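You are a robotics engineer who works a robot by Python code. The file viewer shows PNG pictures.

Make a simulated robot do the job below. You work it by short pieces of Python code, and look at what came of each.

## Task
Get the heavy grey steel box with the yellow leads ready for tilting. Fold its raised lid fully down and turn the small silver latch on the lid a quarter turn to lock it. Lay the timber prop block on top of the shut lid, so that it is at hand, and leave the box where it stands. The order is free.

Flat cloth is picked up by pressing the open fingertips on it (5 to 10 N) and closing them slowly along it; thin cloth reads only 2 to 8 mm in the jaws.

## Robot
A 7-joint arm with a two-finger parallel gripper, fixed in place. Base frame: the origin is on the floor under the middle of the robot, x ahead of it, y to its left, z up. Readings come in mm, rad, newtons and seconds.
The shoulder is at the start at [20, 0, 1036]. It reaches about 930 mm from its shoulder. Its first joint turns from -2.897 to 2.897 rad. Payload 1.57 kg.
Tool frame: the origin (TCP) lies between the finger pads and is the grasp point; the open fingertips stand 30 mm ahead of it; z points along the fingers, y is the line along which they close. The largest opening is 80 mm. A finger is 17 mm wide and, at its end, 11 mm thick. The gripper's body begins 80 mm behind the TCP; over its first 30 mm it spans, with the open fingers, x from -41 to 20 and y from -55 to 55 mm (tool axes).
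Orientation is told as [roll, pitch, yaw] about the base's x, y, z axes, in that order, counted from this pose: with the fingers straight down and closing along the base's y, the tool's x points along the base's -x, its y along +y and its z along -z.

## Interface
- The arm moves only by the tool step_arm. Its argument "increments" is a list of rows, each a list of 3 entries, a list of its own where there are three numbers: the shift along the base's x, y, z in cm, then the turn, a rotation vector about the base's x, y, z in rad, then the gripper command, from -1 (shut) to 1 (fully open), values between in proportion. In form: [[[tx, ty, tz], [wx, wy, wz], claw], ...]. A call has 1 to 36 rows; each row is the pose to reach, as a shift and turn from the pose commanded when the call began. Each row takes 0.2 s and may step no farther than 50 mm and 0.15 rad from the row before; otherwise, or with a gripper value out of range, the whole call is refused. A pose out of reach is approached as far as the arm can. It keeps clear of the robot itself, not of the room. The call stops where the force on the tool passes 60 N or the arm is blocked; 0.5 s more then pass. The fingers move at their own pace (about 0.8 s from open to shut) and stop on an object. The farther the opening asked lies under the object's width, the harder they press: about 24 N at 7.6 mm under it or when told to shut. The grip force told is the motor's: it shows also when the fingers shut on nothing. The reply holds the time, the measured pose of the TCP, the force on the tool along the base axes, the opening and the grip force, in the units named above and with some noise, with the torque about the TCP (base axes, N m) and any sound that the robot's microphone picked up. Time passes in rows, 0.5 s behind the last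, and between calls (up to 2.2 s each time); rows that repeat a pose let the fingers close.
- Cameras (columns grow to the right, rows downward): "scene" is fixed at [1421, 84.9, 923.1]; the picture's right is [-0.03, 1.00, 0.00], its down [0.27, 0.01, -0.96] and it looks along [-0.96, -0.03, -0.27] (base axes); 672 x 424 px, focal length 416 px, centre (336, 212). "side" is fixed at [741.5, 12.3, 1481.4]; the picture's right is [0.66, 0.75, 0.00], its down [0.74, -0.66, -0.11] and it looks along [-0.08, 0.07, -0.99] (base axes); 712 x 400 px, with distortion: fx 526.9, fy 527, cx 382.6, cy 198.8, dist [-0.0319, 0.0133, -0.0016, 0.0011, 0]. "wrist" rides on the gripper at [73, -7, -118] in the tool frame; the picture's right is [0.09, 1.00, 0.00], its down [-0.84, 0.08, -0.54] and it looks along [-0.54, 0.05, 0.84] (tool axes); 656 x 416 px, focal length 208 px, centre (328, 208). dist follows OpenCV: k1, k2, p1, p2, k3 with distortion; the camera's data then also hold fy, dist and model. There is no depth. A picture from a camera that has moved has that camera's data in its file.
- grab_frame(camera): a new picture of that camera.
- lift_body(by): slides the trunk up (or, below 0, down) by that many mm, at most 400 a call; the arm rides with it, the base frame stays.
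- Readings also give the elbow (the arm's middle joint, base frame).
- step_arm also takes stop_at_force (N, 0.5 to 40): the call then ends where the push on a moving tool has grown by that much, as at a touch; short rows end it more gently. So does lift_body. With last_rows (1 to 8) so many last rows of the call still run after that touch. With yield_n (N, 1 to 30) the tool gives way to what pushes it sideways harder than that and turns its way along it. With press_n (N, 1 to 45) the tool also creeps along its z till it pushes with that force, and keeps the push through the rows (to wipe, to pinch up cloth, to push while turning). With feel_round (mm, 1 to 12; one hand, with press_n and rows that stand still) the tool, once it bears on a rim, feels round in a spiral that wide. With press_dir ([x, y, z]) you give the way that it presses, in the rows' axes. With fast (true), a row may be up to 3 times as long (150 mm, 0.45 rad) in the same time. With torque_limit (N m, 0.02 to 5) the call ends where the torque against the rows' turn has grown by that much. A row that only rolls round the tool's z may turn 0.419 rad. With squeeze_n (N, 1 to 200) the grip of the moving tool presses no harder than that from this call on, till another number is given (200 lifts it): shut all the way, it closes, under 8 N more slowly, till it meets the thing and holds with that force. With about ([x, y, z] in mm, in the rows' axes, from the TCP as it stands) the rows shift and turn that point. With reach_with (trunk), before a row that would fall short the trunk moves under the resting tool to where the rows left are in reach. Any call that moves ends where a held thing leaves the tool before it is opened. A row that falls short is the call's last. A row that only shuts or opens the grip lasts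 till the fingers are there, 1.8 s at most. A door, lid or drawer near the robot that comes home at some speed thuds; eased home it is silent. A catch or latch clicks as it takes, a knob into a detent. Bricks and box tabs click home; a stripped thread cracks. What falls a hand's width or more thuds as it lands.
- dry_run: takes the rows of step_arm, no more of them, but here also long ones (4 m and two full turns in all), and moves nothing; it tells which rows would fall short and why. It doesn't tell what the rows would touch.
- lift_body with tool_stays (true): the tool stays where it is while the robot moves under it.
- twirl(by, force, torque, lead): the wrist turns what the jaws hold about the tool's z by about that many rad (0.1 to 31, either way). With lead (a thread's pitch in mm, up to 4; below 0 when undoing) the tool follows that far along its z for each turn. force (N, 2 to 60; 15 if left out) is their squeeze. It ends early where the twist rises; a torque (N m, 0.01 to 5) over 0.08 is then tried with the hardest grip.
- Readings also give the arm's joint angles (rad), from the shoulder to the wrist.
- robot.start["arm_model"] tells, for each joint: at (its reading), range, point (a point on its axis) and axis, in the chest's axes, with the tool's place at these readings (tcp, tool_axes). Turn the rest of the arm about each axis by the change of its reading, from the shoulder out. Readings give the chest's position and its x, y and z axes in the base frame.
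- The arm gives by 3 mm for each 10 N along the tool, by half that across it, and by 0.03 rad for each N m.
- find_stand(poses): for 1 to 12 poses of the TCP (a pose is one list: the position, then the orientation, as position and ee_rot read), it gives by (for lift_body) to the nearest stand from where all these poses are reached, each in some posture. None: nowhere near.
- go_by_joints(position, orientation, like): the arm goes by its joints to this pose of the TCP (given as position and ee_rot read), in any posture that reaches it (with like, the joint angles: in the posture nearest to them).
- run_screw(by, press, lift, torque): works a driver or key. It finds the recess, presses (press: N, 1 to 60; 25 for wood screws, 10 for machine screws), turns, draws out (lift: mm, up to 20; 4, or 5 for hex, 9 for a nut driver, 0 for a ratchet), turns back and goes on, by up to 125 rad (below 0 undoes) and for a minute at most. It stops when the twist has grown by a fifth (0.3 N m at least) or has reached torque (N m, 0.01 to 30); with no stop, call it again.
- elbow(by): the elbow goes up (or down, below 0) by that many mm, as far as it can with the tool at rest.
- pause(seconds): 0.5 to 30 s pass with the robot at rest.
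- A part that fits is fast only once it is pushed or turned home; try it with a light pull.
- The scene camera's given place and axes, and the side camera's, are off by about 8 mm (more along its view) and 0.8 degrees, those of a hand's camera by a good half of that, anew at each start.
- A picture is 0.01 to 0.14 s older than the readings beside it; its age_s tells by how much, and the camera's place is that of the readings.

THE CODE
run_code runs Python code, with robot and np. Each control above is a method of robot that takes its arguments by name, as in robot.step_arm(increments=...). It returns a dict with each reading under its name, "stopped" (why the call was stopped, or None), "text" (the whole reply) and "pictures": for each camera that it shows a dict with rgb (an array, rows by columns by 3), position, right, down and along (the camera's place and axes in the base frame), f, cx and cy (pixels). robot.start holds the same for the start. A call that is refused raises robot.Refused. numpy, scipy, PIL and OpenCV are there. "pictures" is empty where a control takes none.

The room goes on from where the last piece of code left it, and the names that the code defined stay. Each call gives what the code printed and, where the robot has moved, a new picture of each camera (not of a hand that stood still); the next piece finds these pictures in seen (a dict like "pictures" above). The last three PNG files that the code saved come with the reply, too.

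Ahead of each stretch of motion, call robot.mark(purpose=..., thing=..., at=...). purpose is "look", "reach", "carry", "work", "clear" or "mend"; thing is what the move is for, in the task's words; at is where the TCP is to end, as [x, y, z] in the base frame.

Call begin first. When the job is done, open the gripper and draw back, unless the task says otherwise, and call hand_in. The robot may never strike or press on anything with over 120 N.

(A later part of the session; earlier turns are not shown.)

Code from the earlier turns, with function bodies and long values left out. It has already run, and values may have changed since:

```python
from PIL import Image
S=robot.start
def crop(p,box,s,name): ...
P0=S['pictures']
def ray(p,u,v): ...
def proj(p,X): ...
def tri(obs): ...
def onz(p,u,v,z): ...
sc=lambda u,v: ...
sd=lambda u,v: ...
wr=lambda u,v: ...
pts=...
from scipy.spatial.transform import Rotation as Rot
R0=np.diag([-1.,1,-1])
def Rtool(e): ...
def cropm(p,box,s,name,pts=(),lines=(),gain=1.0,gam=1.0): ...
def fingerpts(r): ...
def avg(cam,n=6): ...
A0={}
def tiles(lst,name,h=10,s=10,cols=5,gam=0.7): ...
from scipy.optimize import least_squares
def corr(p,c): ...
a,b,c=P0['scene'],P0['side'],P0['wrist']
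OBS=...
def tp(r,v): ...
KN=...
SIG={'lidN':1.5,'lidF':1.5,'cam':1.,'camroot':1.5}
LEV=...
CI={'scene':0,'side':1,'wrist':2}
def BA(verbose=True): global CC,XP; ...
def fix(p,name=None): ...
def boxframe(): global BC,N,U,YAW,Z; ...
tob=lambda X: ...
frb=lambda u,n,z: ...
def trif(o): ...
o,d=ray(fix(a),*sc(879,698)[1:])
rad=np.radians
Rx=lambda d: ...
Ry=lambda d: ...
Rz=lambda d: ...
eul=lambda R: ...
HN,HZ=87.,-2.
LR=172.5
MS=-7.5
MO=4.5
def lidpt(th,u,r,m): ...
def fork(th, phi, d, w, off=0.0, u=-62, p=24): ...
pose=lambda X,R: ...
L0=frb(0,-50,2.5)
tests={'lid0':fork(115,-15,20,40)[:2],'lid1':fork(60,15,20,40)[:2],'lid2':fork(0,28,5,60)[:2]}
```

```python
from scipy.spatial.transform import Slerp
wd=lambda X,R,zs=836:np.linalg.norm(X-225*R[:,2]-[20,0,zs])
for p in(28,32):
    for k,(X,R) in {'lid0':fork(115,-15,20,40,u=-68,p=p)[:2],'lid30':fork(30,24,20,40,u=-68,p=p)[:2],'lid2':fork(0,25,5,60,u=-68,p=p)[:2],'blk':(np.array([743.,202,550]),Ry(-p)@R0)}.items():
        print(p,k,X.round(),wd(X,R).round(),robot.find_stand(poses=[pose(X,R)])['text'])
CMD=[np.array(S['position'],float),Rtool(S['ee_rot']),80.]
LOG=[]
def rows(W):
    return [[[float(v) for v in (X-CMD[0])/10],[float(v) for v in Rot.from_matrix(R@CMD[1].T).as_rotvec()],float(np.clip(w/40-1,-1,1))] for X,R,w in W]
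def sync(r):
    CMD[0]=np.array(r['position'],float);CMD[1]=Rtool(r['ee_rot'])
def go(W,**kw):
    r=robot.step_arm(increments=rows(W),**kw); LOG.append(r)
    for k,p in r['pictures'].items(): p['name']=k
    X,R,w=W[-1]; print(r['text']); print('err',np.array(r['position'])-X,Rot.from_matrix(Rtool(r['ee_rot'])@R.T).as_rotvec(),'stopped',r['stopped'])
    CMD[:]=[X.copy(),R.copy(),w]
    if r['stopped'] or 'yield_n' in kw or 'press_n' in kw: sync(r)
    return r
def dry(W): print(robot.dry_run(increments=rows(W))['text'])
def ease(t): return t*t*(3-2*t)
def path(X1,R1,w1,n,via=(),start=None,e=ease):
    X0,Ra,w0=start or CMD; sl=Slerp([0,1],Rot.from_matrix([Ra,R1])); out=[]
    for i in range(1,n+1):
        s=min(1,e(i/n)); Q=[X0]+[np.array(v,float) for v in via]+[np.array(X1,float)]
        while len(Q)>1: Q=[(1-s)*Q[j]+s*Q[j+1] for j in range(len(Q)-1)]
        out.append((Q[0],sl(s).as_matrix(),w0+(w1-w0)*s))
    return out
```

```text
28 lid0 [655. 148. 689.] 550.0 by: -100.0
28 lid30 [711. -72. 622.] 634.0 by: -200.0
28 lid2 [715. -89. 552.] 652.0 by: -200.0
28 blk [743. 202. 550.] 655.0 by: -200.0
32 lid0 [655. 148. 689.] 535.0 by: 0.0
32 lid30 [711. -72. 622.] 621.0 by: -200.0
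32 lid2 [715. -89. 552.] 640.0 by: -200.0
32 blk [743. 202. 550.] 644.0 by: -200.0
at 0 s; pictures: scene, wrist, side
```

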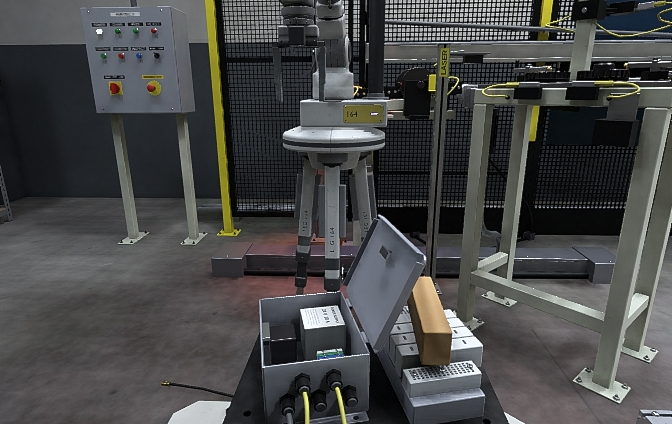

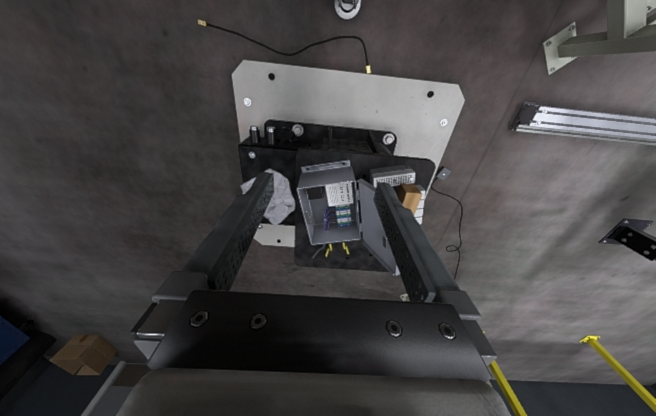

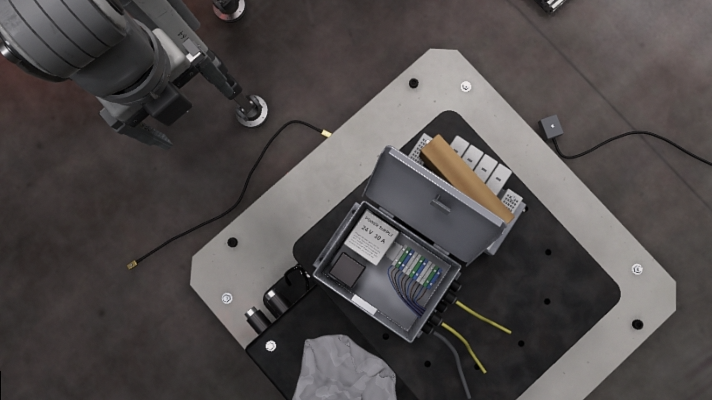

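```python
UF=-66;PF=28
Xf,Rf,wf=fork(115,-15,22,44,off=16,u=UF,p=PF)
pre=Xf-48*Rf[:,2]
robot.mark(purpose='reach',thing='raised lid of the steel box',at=[float(v) for v in Xf])
r=robot.lift_body(by=-200); print(r['text']); sync(r)
W=path(pre,Rf,44,10,via=[(540,110,765)])
d=robot.dry_run(increments=rows(W)); print(d['text'])
r1=go(W)
```

```text
time: 2.8
position: [479.8, -44.6, 728.1]
ee_rot: [0.001, -0.001, 0.001]
ft_force: [-0.4, 0.2, -0.4]
moment: [0.0, 0.01, 0.0]
opening: 80.1
grasp_force: 0.1
joint angles: [0.099, 0.429, 0.002, 1.85, -0.002, 0.862, -0.096]
elbow: [199.3, -17.0, 1146.0]
trunk travel left (down, up): [-16.0, 464.0]
chest position: [-0.6, -0.2, 835.9]
chest axes: [[1.0, 0.0, 0.0], [0.0, 1.0, 0.0], [0.0, 0.0, 1.0]]
every row is in reach
time: 5.2
position: [635.7, 139.1, 730.3]
ee_rot: [-0.293, -0.47, 0.377]
ft_force: [0.3, 0.5, 0.1]
moment: [-0.01, 0.0, -0.02]
opening: 44.9
grasp_force: 0.0
joint angles: [-0.417, 0.634, -0.143, 1.613, -0.426, 0.457, 0.358]
elbow: [243.5, 94.7, 1107.0]
joints allow a turn about the tool's z of: [3.84, -3.84]
trunk travel left (down, up): [-16.0, 464.0]
chest position: [-0.5, 0.1, 835.9]
chest axes: [[1.0, 0.0, 0.0001], [0.0, 1.0, 0.0001], [-0.0001, -0.0001, 1.0]]
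err [-0.36  -0.658 -0.855] [ 0.001  0.001 -0.005] stopped None
at 5 s; pictures: scene, wrist, side
```

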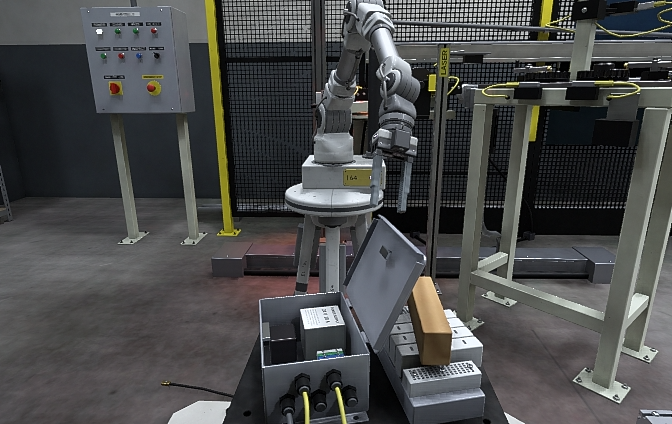

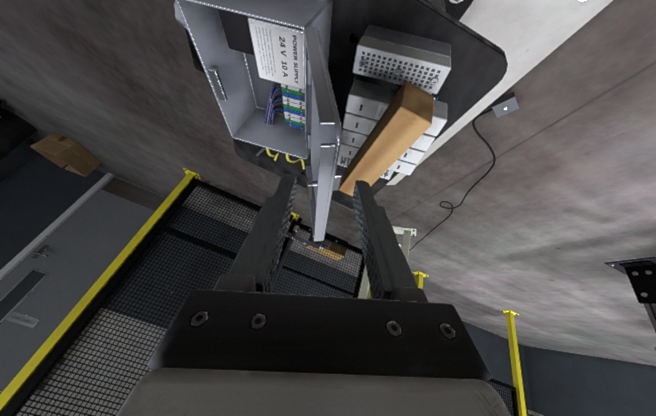

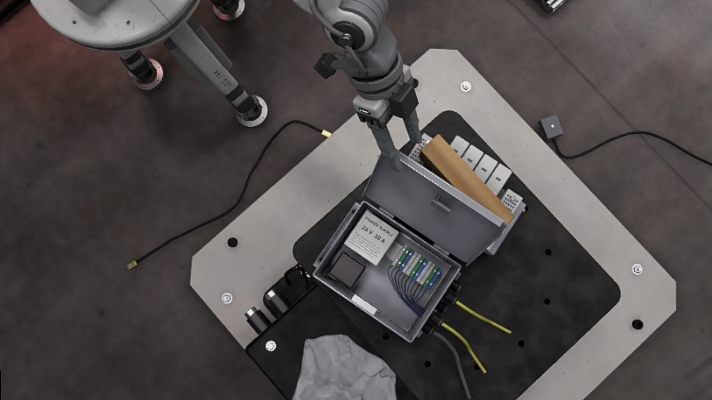

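```python
def snap(n=4):
    out={}
    for c_ in('scene','side','wrist'):
        out[c_],_=avg(c_,n); out[c_]['name']=c_
    return out
P1=snap()
def lidlines(th,hl=110):
    o=[lidpt(th,u,r,MO) for u,r in((-hl,2),(-hl,LR),(hl,LR),(hl,2),(-hl,2))]
    s=[lidpt(th,u,r,MS) for u,r in((-hl,12),(-hl,LR),(hl,LR),(hl,12))]
    return [o,s]
rim=lambda:[[XP[k] for k in 'ABCDA']]
cropm(fix(P1['wrist']),(160,0,480,260),4,'a.png',[XP[k] for k in XP if k in('A','B','C','D','ps1','ps2','ps3','ps4','blkN-','blkN+','blkF+','kp1','kp2')]+fingerpts(r1),gam=0.7)
cropm(fix(P1['wrist']),(270,10,390,250),5,'b.png',[],lidlines(115),gam=0.7)
cropm(fix(P1['scene']),(340,150,440,250),6,'c1.png',fingerpts(r1),gam=0.7)
cropm(fix(P1['side']),(350,90,450,190),6,'c2.png',fingerpts(r1),gam=0.7)
def hcat(ns,name):
    ims=[Image.open(n) for n in ns]; W=Image.new('RGB',(sum(i.width for i in ims),max(i.height for i in ims)));x=0
    for i in ims: W.paste(i,(x,0));x+=i.width
    import os
    for n in ns: os.remove(n)
    W.save(name)
hcat(['c1.png','c2.png'],'c.png')
```

```text
at 5 s; pictures: a.png, b.png, c.png
```

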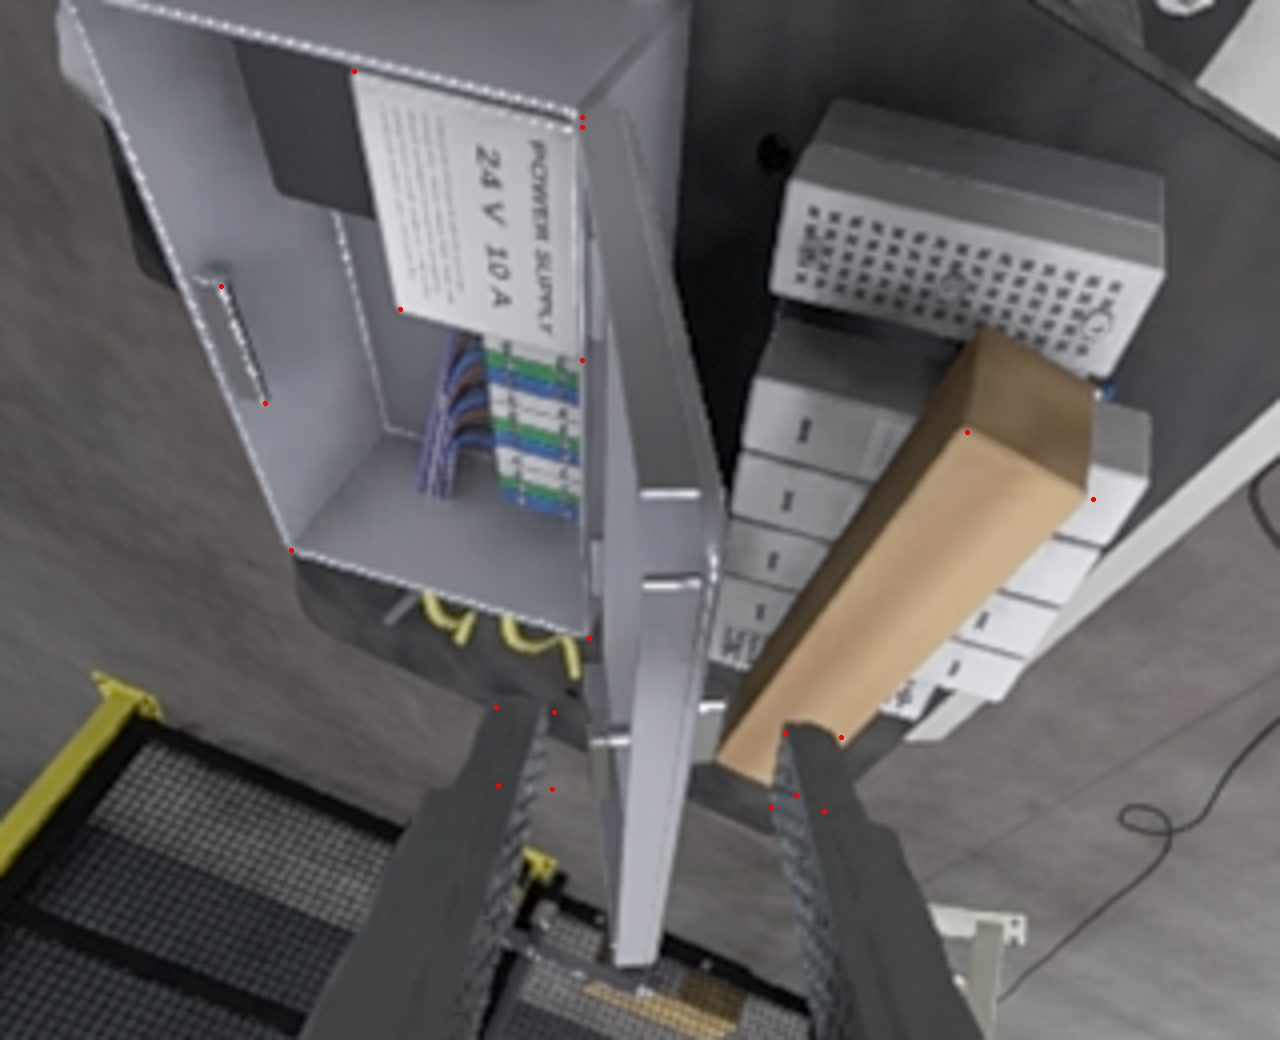

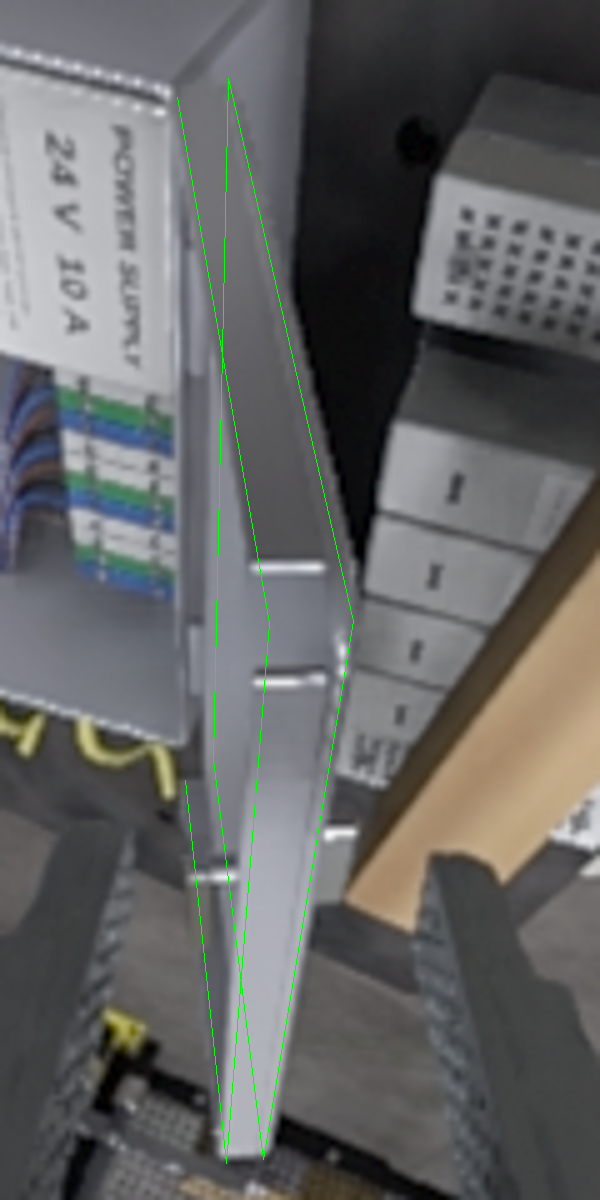

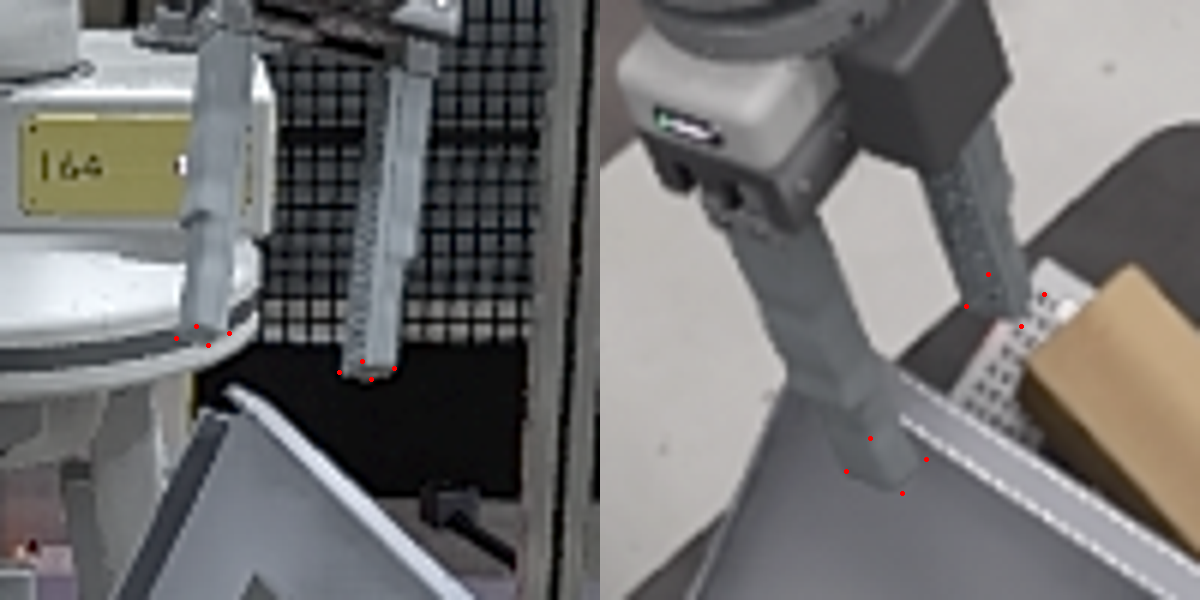

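```python
w1=lambda u,v:(P1['wrist'],160+u/4,v/4)
for k,uv in {'D':(292,549),'C':(587,637),'ps1':(355,72),'ps2':(399,310),'blkN-':(966,426),'blkN+':(1087,490),'kp1':(220,281),'kp2':(266,401)}.items(): OBS[k].append(w1(*uv))
OBS['dev'].append((P1['wrist'],505.7,107.7)); SIG['dev']=.8
OBS['lipN']=[sd(398,172),w1(643,584)];OBS['skN']=[sd(378,155),sc(578,114),w1(641,494)];OBS['lipF']=[sd(841,466),w1(617,964)]
SIG.update(lipN=1,skN=1.5,lipF=1)
KN+=[(P1['scene'],340+202/6,150+335/6,tp(r1,[0,-27.5,30]),1.),(P1['scene'],340+368/6,150+371/6,tp(r1,[0,27.5,30]),1.),
(P1['side'],350+285/6,90+463/6,tp(r1,[0,-27.5,30]),1.2),(P1['side'],350+401/6,90+298/6,tp(r1,[0,27.5,30]),1.2),
w1(546,735)+(tp(r1,[0,-22.4,30]),1.2),w1(780,757)+(tp(r1,[0,22.4,30]),1.2)]
BA();boxframe();print(BC,np.degrees(YAW))
for k in('A','B','C','D','lipN','lipF','skN','camroot'): print(k,tob(XP[k]).round(1))
for k,o in {'k1':[sd(358,390),sc(467,437)],'k2':[sd(415,428),sc(484,469)],'k3':[sd(577,535),sc(529,572)],'k4':[sd(635,577),sc(552,613)]}.items(): print(k,tob(trif(o)[0]).round(1))
def tolid(X,th):
    q=tob(X);t=rad(th);dn,dz=q[1]-HN,q[2]-HZ
    return np.array([q[0],-dn*np.cos(t)+dz*np.sin(t),dn*np.sin(t)+dz*np.cos(t)])
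for k in('lipN','lipF','skN','camroot'): print(k,tolid(XP[k],115).round(1))
```

```text
[[-8.834  2.663 15.18  -0.009 -0.022  0.001]
 [-0.688  2.973 -0.183  0.    -0.006  0.007]
 [ 1.214 -0.35  -1.042  0.003  0.001 -0.002]] 29.567664580785802
A [ 681.9 -110.3  526.5] [1.6 1.1 1.3] [[0.3, -0.0], [-0.1, 0.2], [-0.2, 0.1]]
B [642.6  46.5 526.5] [1.5 1.  1.3] [[0.1, -0.1], [0.3, -0.2], [-0.9, -0.2]]
C [847.3  98.1 526.5] [1.7 0.9 1.3] [[0.1, -0.2], [0.0, 0.6], [0.3, -0.5], [0.1, -0.1]]
D [886.8 -59.5 526.4] [1.8 1.2 1.4] [[-0.2, -0.1], [0.4, -0.1], [-0.0, -0.4], [-0.1, 0.0]]
lidN [621.5 124.7 683.7] [2.8 2.1 3.4] [[1.6, -0.2], [-0.9, 0.8]]
lidF [829.5 179.2 679.9] [2.3 1.7 2.4] [[-0.6, 0.1], [0.5, -0.5], [-0.1, 0.1]]
lipF [825.8 167.  686.4] [2.  1.3 1.9] [[-0.1, 0.1], [0.2, 0.1]]
blkN- [646.5 181.2 562.6] [1.2 0.8 1.4] [[0.2, -0.1], [0.1, -0.4], [-0.2, 0.0]]
blkN+ [645.9 222.5 562.6] [1.2 0.9 1.3] [[-0.4, 0.1], [-0.9, 0.6], [0.7, 0.0], [0.2, 0.4]]
blkF+ [842.3 222.4 562.6] [1.7 1.  1.3] [[0.1, -0.0], [-0.1, 0.1]]
ps1 [674.8 -32.5 503.2] [1.5 1.  1.3] [[0.4, 0.0], [0.1, -0.2], [-0.2, 0.6], [-0.3, -0.1]]
ps2 [745.  -15.5 503.5] [1.6 1.  1.3] [[0.1, 0.1], [0.2, 0.3], [0.1, -0.1], [-0.0, -0.3]]
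ps3 [727.   57.5 503.3] [1.6 1.  1.3] [[0.2, 0.1], [-0.2, 0.3], [0.3, -0.2]]
cam [743.3 125.2 653.1] [1.7 1.2 1.9] [[0.2, -0.0], [-0.3, 0.4], [0.5, -0.1]]
camroot [729.  135.5 648.8] [2.6 1.9 3.1] [[-0.4, 0.1], [0.3, -0.3]]
cab [ 285.2 -540.1    5.3] [4.1 3.1 3.3] [[-0.1, 0.0], [0.1, 0.1], [0.0, -0.0]]
h1 [ 433.3 -280.6   32. ] [3.4 3.  8.2] [[-0.1, 0.1], [0.2, 0.0]]
h2 [433.8 393.4  32. ] [2.7 3.6 8.2] [[0.0, -0.1], [-0.2, 0.0]]
b1 [ 538.4 -392.    26.9] [3.5 3.5 7.7] [[-0.0, 0.0], [0.0, -0.0]]
b2 [539.5 498.5  26.9] [2.7 3.9 7.7] [[0.0, -0.1], [-0.1, 0.0]]
b3 [ 718.1 -340.6  191.4] [3.1 2.9 7.2] [[0.0, -0.0], [-0.1, -0.0]]
dev [787.5 600.2  28. ] [3.7 5.7 9.8] [[-0.1, 0.5], [-0.1, -0.1], [0.5, 0.3]]
h3 [860.6 -96.9 418.6] [2.1 1.5 1.8] [[-0.2, -0.2], [-0.0, 0.3]]
h4 [1050.    92.5  418.6] [2.6 1.6 1.9] [[-0.0, -0.1], [-0.2, 0.2]]
h5 [1025.   187.4  418.5] [2.5 1.5 1.9] [[-0.1, -0.1], [-0.0, 0.4]]
h6 [861.6 282.6 418.5] [2.1 1.3 1.8] [[0.1, 0.1], [-0.0, -0.1]]
f1 [661.5 -91.3 426.4] [1.9 1.4 3.3] [[0.2, -0.1], [-0.3, -0.1]]
f2 [634.1  20.5 426.3] [1.8 1.3 3.3] [[-0.1, -0.1], [-0.0, 0.1]]
ps4 [656.1  40.9 503.1] [1.6 1.  1.4] [[-0.2, -0.2], [0.2, -0.0]]
kp1 [756.7 -78.3 521.9] [1.6 1.1 1.4] [[-0.3, 0.0], [-0.3, -0.2], [0.2, 0.2]]
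kp2 [803.5 -66.1 522. ] [1.7 1.1 1.4] [[-0.0, 0.1], [0.1, -0.2], [-0.1, 0.0]]
lipN [630.4 118.6 687. ] [1.6 0.8 1.8] [[0.1, -0.1], [-0.0, -0.0]]
skN [620.  112.8 677.6] [2.1 1.2 2.3] [[-2.3, 2.9], [0.2, -1.0], [1.2, 0.4]]
[[-0.0, -0.3], [-0.3, 0.2], [0.1, -1.2], [-2.4, -0.2], [0.6, -2.6], [-1.7, -3.0], [0.7, -0.0], [-0.0, -0.4], [0.1, -0.4], [0.2, 0.0], [1.4, 1.7], [-0.9, 0.9]]
[764.678  -6.299 526.483] 14.05219876528131
A [-105.5  -80.8   -0. ]
B [-105.6   80.8    0. ]
C [105.5  81.2   0. ]
D [105.6 -81.2  -0.1]
lipN [-99.9 153.8 160.5]
lipF [101.4 153.3 159.9]
skN [-111.5  150.6  151.1]
camroot [ -0.2 146.2 122.3]
k1 [-75.9  86.6  -1.5]
k2 [-44.6  87.3  -2.1]
k3 [43.1 87.1 -3.1]
k4 [75.4 86.9 -2. ]
lipN [-99.9 175.5  -8.2]
lipF [101.4 174.8  -8.4]
skN [-111.5  165.7   -7. ]
camroot [ -0.2 137.7   1.1]
at 5 s; pictures: none, as the robot has not moved
```

```python
LR=175.;MS=-8.3;MO=3.5
phi=lambda th:np.interp(th,[0,30,60,90,115],[27,23,14,0,-15])
Xf,Rf,wf=fork(115,-15,21,24,off=6,u=UF,p=PF)
robot.mark(purpose='reach',thing='raised lid of the steel box',at=[float(v) for v in Xf])
r=go(path(Xf,Rf,24,6))
if not r['stopped'] and np.linalg.norm(r['ft_force'])<5:
    W=[]
    for i in range(1,17):
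        s=ease(i/16); th=115+(58-115)*s
        W.append(fork(th,phi(th),21,24,off=6*(1-s),u=UF,p=PF))
    dry(W)
    robot.mark(purpose='work',thing='fold the lid down',at=[float(v) for v in W[-1][0]])
    r2=go(W)
    P2=snap(3)
    cropm(fix(P2['wrist']),(220,40,460,300),4,'a.png',[],lidlines(58),gam=0.7)
    cropm(fix(P2['scene']),(230,170,420,390),4,'b.png',[],lidlines(58),gam=0.7)
```

```text
time: 7.1
position: [660.7, 134.5, 691.4]
ee_rot: [-0.29, -0.464, 0.375]
ft_force: [-0.1, 1.0, 0.5]
moment: [-0.01, 0.01, -0.02]
opening: 22.9
grasp_force: 0.0
joint angles: [-0.386, 0.747, -0.136, 1.527, -0.419, 0.424, 0.347]
elbow: [271.5, 96.2, 1076.9]
joints allow a turn about the tool's z of: [3.665, -3.84]
trunk travel left (down, up): [-16.0, 464.0]
chest position: [-0.4, 0.1, 835.9]
chest axes: [[1.0, 0.0, 0.0], [0.0, 1.0, 0.0], [0.0, 0.0, 1.0]]
err [-0.725  0.098 -2.335] [ 0.001  0.008 -0.005] stopped None
every row is in reach
time: 10.6
position: [700.5, -26.5, 678.9]
ee_rot: [0.288, -0.47, 0.111]
ft_force: [-0.1, -0.5, 0.9]
moment: [0.09, 0.03, 0.04]
opening: 24.5
grasp_force: 3.5
joint angles: [0.478, 0.958, 0.548, 1.286, -0.035, 0.618, -0.375]
elbow: [305.2, -127.8, 1019.2]
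joints allow a turn about the tool's z of: [4.014, -3.142]
trunk travel left (down, up): [-16.0, 464.0]
chest position: [-0.4, -0.0, 835.9]
chest axes: [[1.0, 0.0, -0.0001], [0.0, 1.0, 0.0001], [0.0001, -0.0001, 1.0]]
err [-0.986 -0.847 -1.327] [ 0.001  0.002 -0.001] stopped None
at 11 s; pictures: scene, wrist, side, a.png, b.png
```

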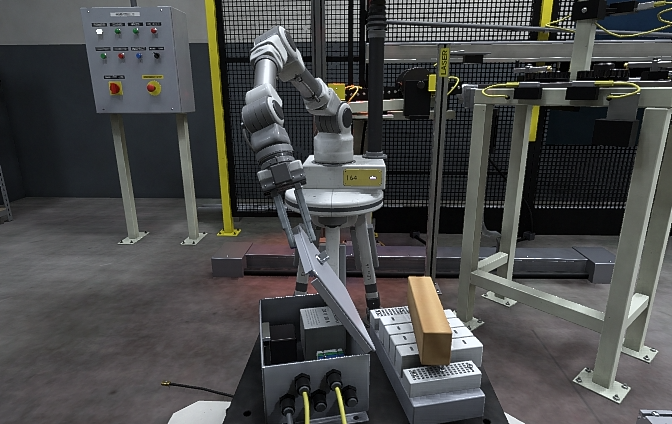

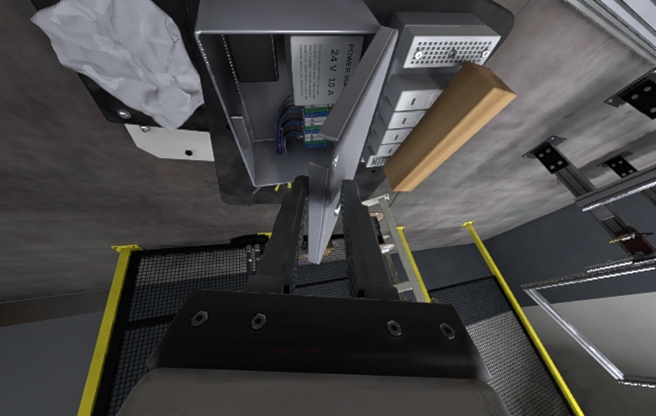

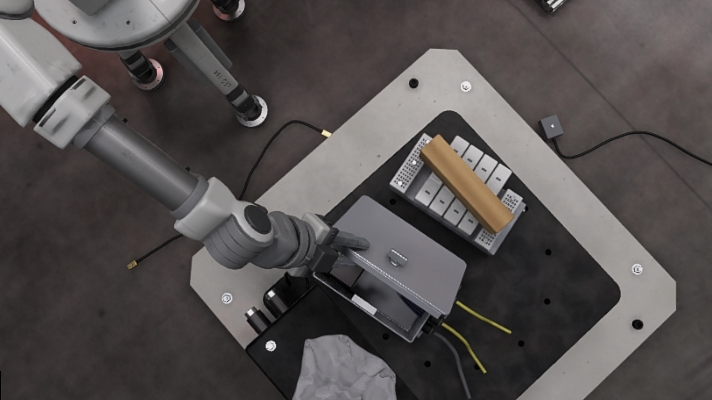

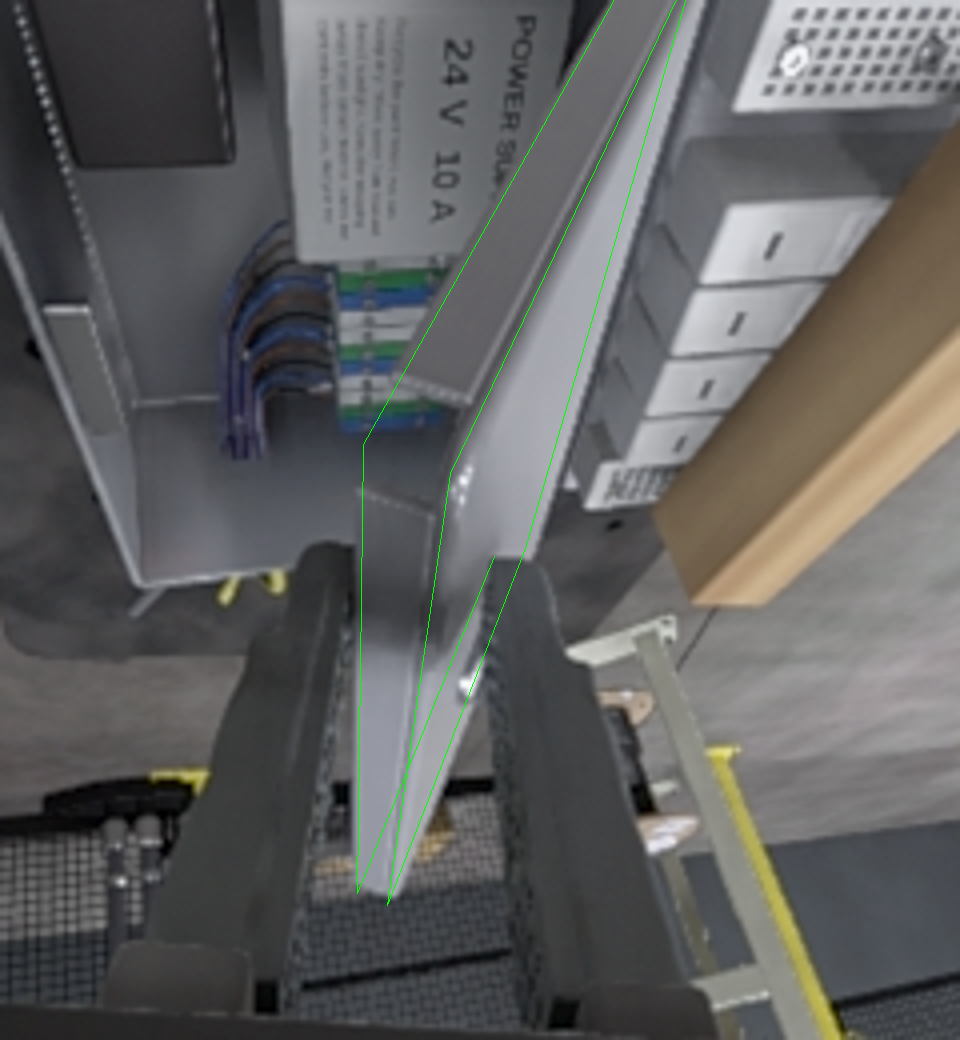

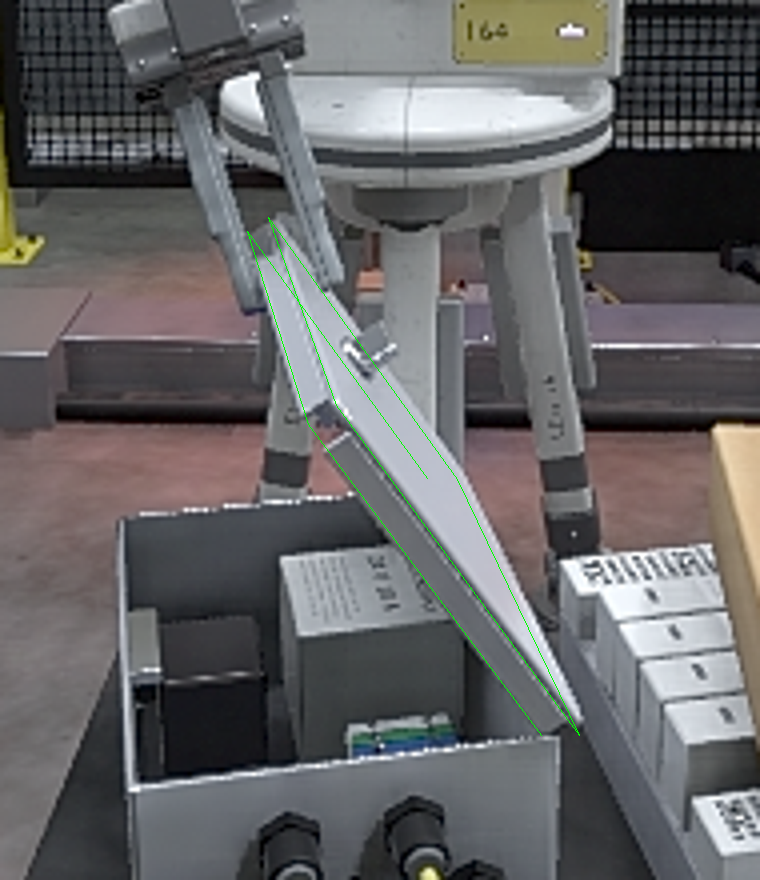

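```python
W=[]
for i in range(1,15):
    s=ease(i/14); th=58+(14-58)*s
    W.append(fork(th,phi(th),np.interp(th,[14,30,58],[15,20,21]),np.interp(th,[14,28,58],[56,56,24]),u=UF,p=PF))
dry(W)
robot.mark(purpose='work',thing='fold the lid down',at=[float(v) for v in W[-1][0]])
r3=go(W)
P3=snap(3)
cropm(fix(P3['wrist']),(220,40,520,300),4,'a.png',[],lidlines(14)+rim(),gam=0.7)
cropm(fix(P3['scene']),(230,230,400,390),6,'b.png',[],lidlines(14),gam=0.7)
```

```text
every row is in reach
time: 13.7
position: [717.6, -86.3, 582.9]
ee_rot: [0.485, -0.441, 0.023]
ft_force: [0.9, -1.5, -3.3]
moment: [-0.01, 0.01, -0.02]
opening: 56.2
grasp_force: 2.0
joint angles: [0.586, 1.292, 0.637, 0.993, 0.021, 0.761, -0.585]
elbow: [327.0, -179.3, 906.2]
joints allow a turn about the tool's z of: [4.014, -2.793]
trunk travel left (down, up): [-16.0, 464.0]
chest position: [-0.3, -0.0, 835.9]
chest axes: [[1.0, 0.0, -0.0003], [0.0, 1.0, 0.0001], [0.0003, -0.0001, 1.0]]
err [ 0.963 -0.114 -1.338] [-0.003 -0.002 -0.002] stopped None
at 14 s; pictures: scene, wrist, side, a.png, b.png
```

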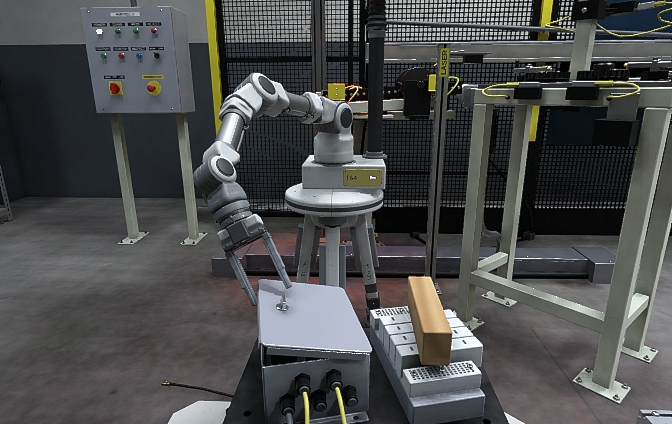

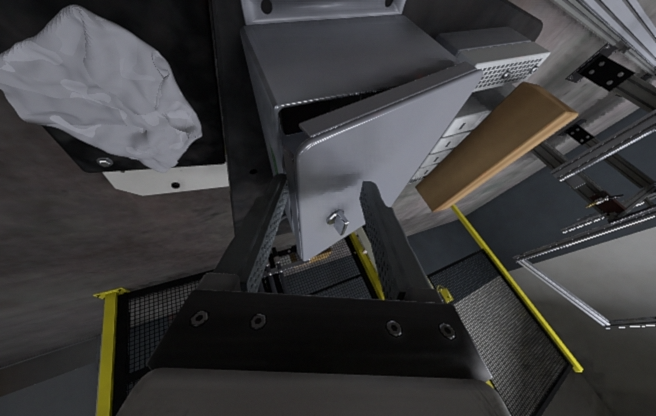

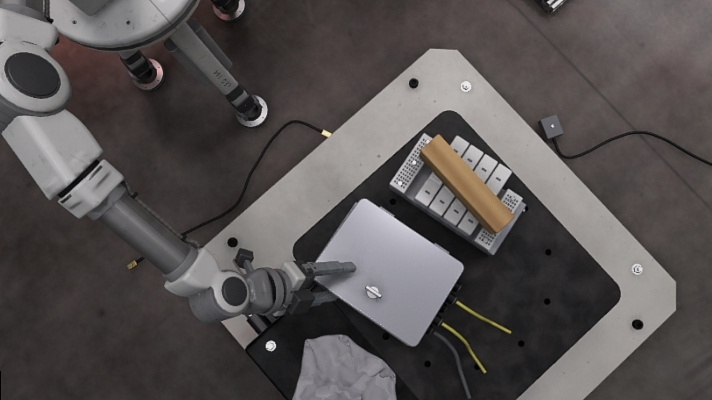

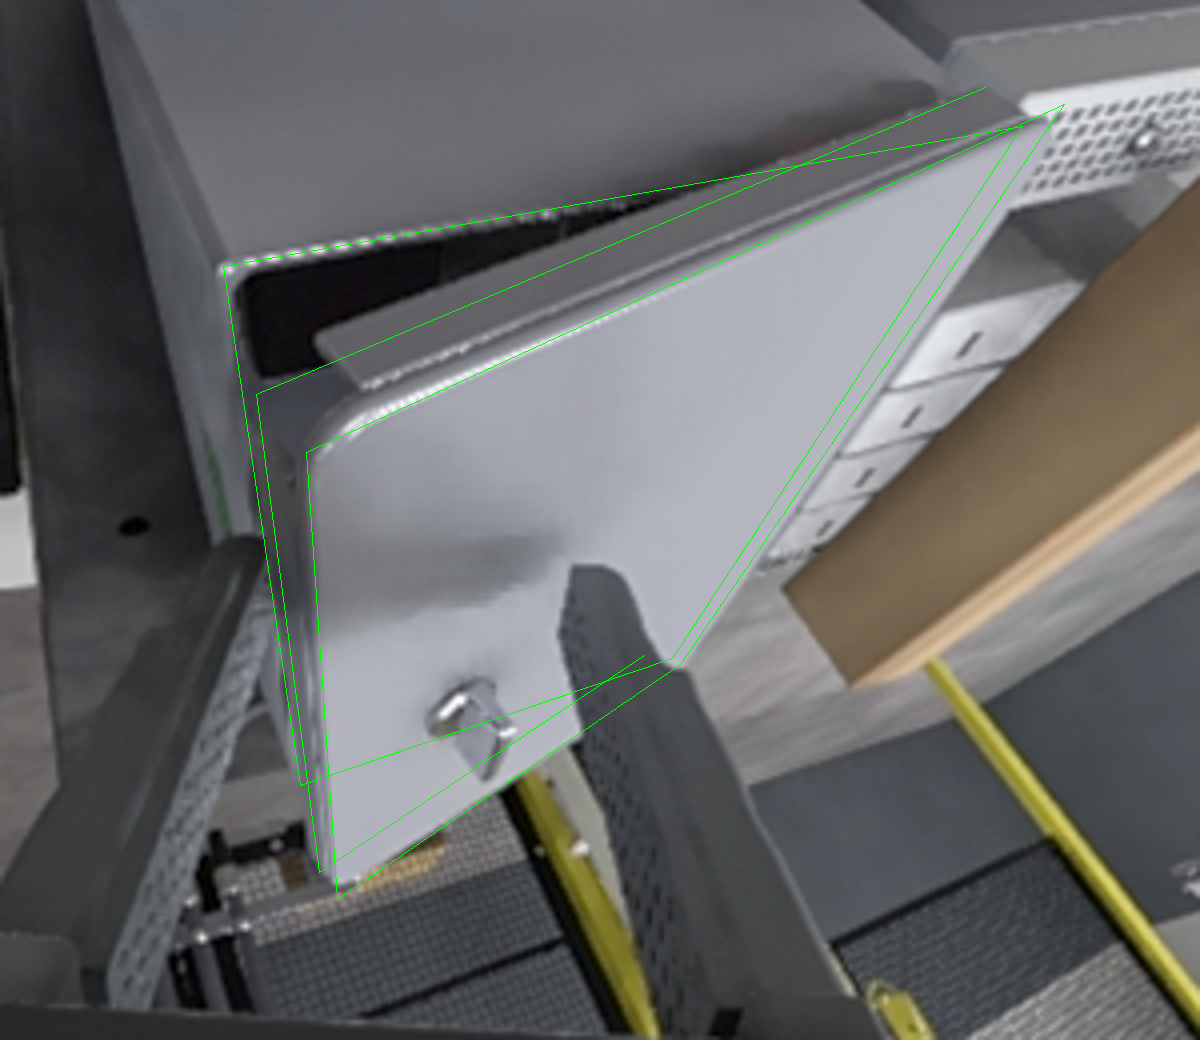

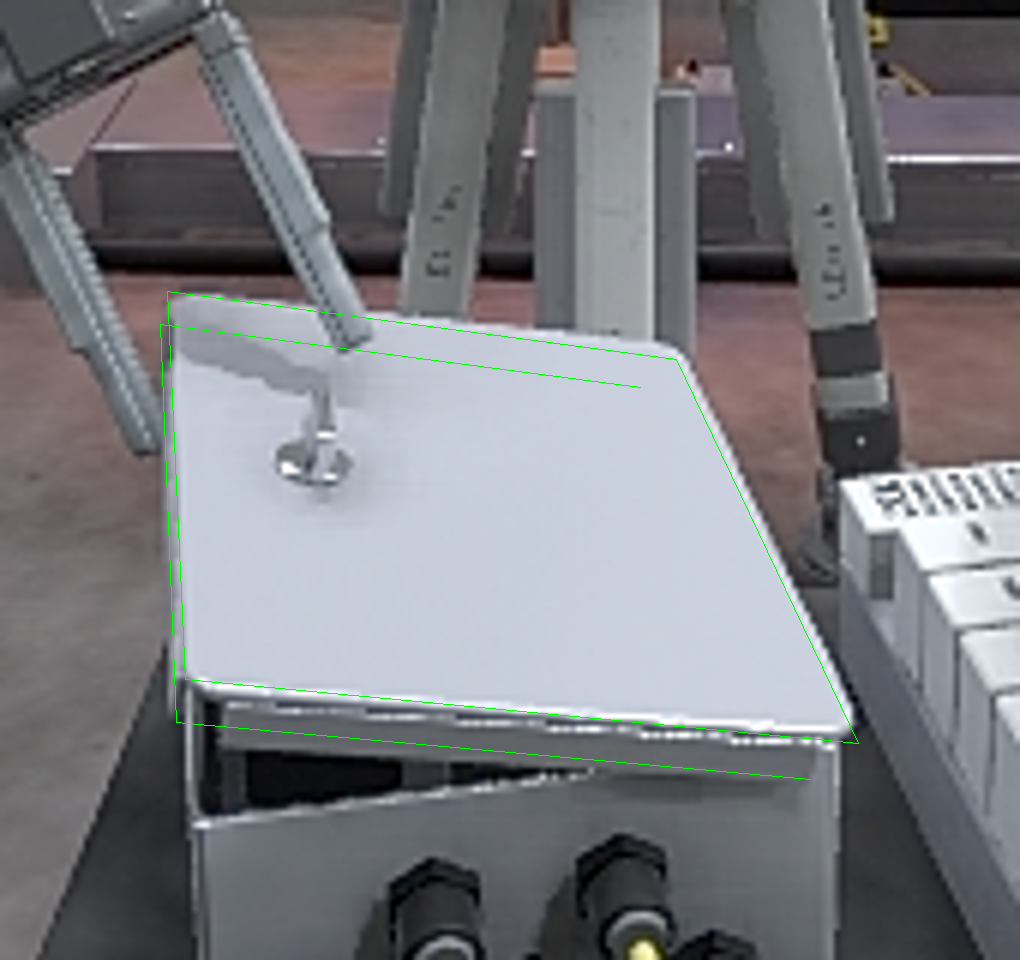

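```python
W=[]
for th in [13,11.3,9.5,7.8,6.2,4.7,3.3,2,0.8,-0.3]:
    W.append(fork(th,phi(th),np.interp(th,[0,7,14],[8,8.5,15]),56,u=UF,p=PF))
X,R,w=W[-1]; W+=[(X-2.5*Z-1.5*N,R,w),(X-3.5*Z-5*N,R,w)]
for X,R,w in W: print(tob(X+R@[6,-28,30]).round(1),tob(X+R@[6,28,30]).round(1))
robot.mark(purpose='work',thing='fold the lid down',at=[float(v) for v in W[-1][0]])
r4=go(W,stop_at_force=12)
P4=snap(5)
cropm(fix(P4['wrist']),(220,40,520,300),4,'a.png',[],lidlines(0),gam=0.9)
cropm(fix(P4['scene']),(230,230,400,390),6,'b.png',[],lidlines(0),gam=0.9)
```

```text
[-57.2 -79.7  17.2] [-57.2 -29.   41.1]
[-57.2 -81.2  13.5] [-57.2 -30.6  37.6]
[-57.2 -82.6   9.6] [-57.2 -32.1  33.9]
[-57.2 -83.8   5.8] [-57.2 -33.4  30.4]
[-57.2 -84.5   1.7] [-57.2 -34.2  26.4]
[-57.2 -84.7  -2.8] [-57.2 -34.5  22.1]
[-57.2 -84.8  -7. ] [-57.2 -34.7  18.1]
[-57.2 -84.8 -10.8] [-57.2 -34.8  14.4]
[-57.2 -84.8 -14.4] [-57.2 -34.8  10.9]
[-57.2 -84.6 -17.7] [-57.2 -34.7   7.7]
[-57.2 -86.1 -20.2] [-57.2 -36.2   5.2]
[-57.2 -89.6 -21.2] [-57.2 -39.7   4.2]
time: 16.5
position: [719.5, -96.6, 547.5]
ee_rot: [0.533, -0.434, 0.007]
ft_force: [-1.3, 1.4, 7.8]
moment: [0.3, 0.03, 0.01]
opening: 56.6
grasp_force: 3.0
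joint angles: [0.585, 1.405, 0.653, 0.869, 0.033, 0.813, -0.637]
elbow: [331.4, -179.4, 868.9]
joints allow a turn about the tool's z of: [4.014, -2.618]
trunk travel left (down, up): [-16.0, 464.0]
chest position: [-0.7, 0.2, 836.0]
chest axes: [[1.0, 0.0, 0.0005], [0.0, 1.0, -0.0001], [-0.0005, 0.0001, 1.0]]
heard: thud
err [-0.09   1.384  3.42 ] [ 0.009 -0.002  0.003] stopped None
at 16 s; pictures: scene, wrist, side, a.png, b.png
```

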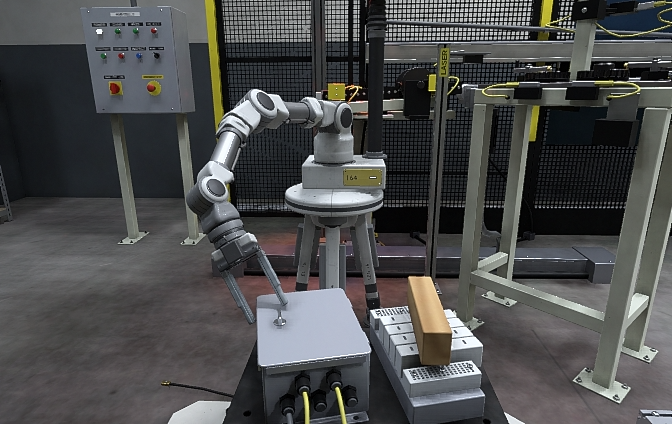

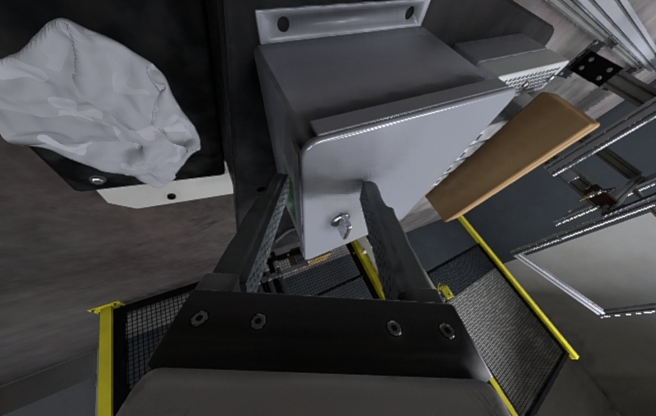

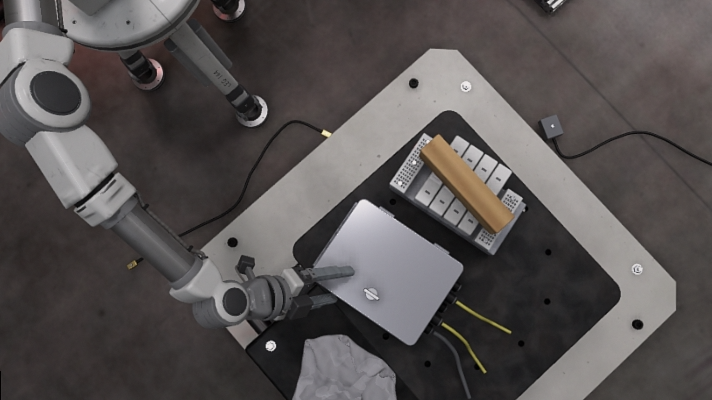

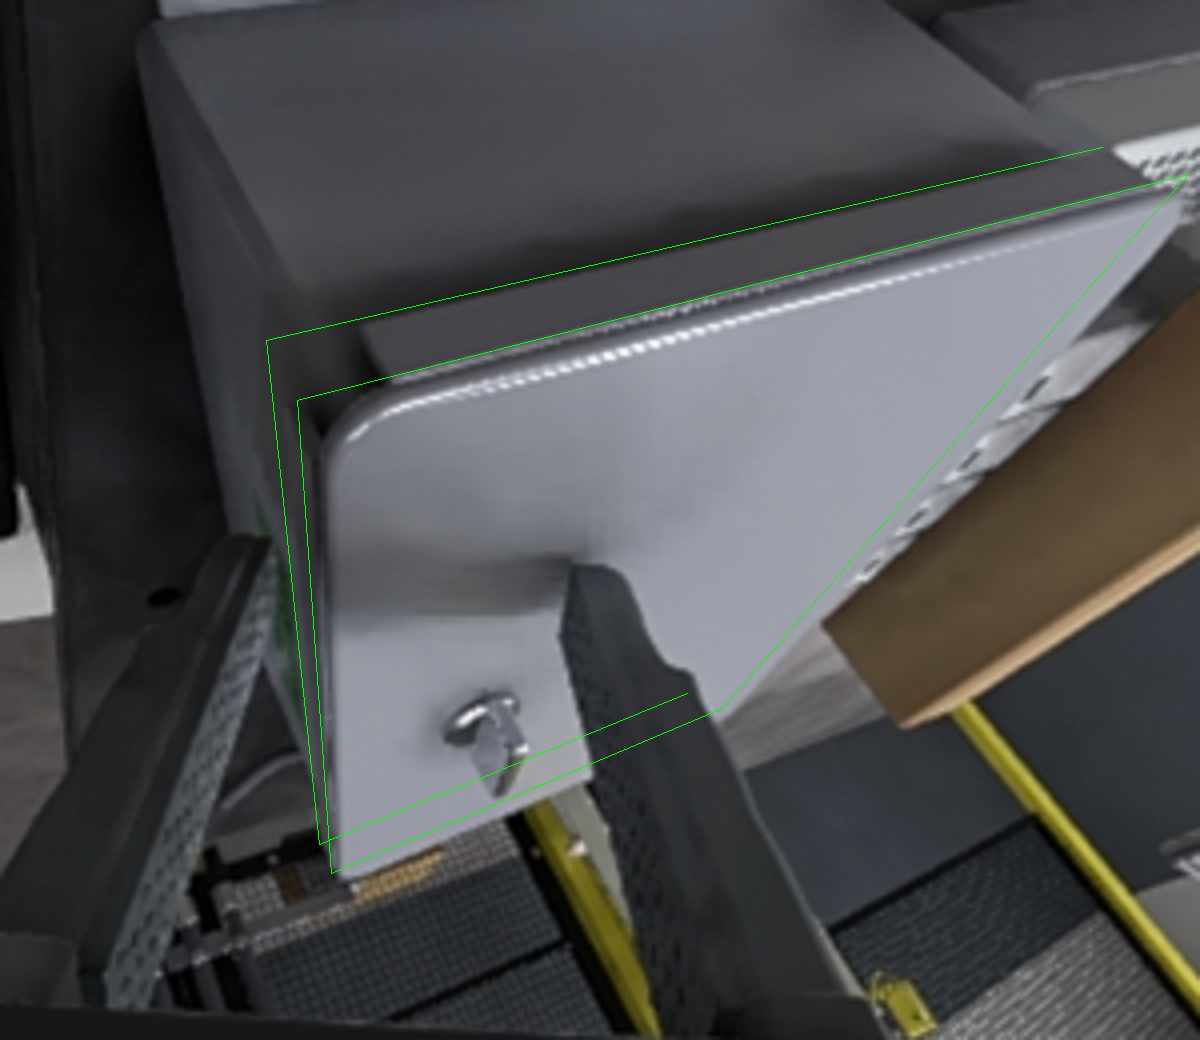

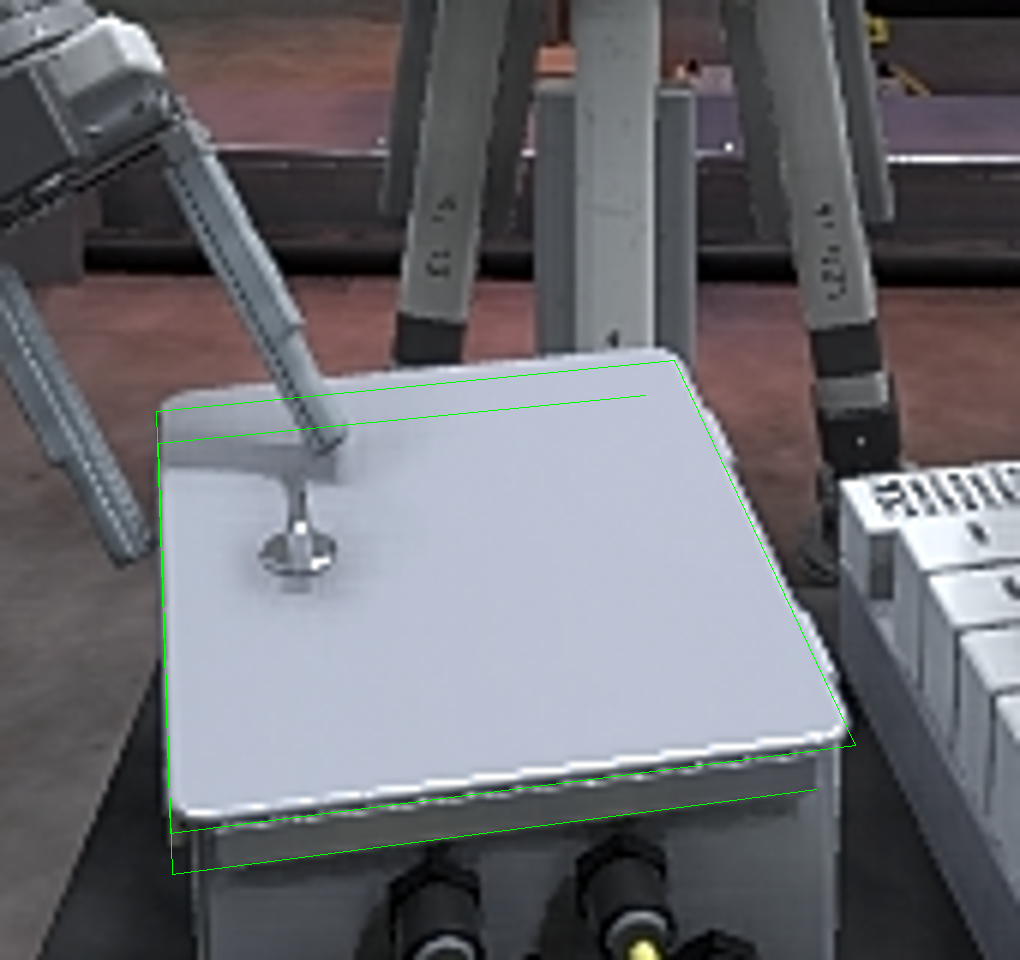

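```python
def wing(c,ang,L=28,T=5,z0=9,z1=24,rb=11,zb=9):
    e=np.cos(rad(ang))*U+np.sin(rad(ang))*N;f=np.cross(Z,e);C=frb(c[0],c[1],0)
    q=[(-1,-1),(1,-1),(1,1),(-1,1),(-1,-1)]
    out=[[C+e*i*L/2+f*j*T/2+Z*z for i,j in q] for z in(z0,z1)]+[[C+e*i*L/2+f*j*T/2+Z*z for z in(z0,z1)] for i,j in q[:4]]
    out.append([C+rb*(np.cos(t)*U+np.sin(t)*N)+Z*zb for t in np.linspace(0,2*np.pi,25)])
    return out
def latchview(PP,name,Ls=(),cams=('scene','side','wrist'),h=20,s=10):
    ns=[]
    for i,c_ in enumerate(cams):
        p=fix(PP[c_]);u,v=proj(p,frb(0,-50,15)).round().astype(int)
        cropm(p,(u-h,v-h,u+h,v+h),s,f't{i}.png',[],Ls);ns.append(f't{i}.png');print(c_,u-h,v-h)
    hcat(ns,name)
latchview(P4,'a.png');latchview(P4,'b.png',wing((0,-50.5),0))
MO=8
cropm(fix(P4['scene']),(245,280,385,380),8,'c.png',[],lidlines(0)[:1],gam=0.9)
```

```text
scene 259 299
side 352 275
wrist 322 205
scene 259 299
side 352 275
wrist 322 205
at 16 s; pictures: a.png, b.png, c.png
```

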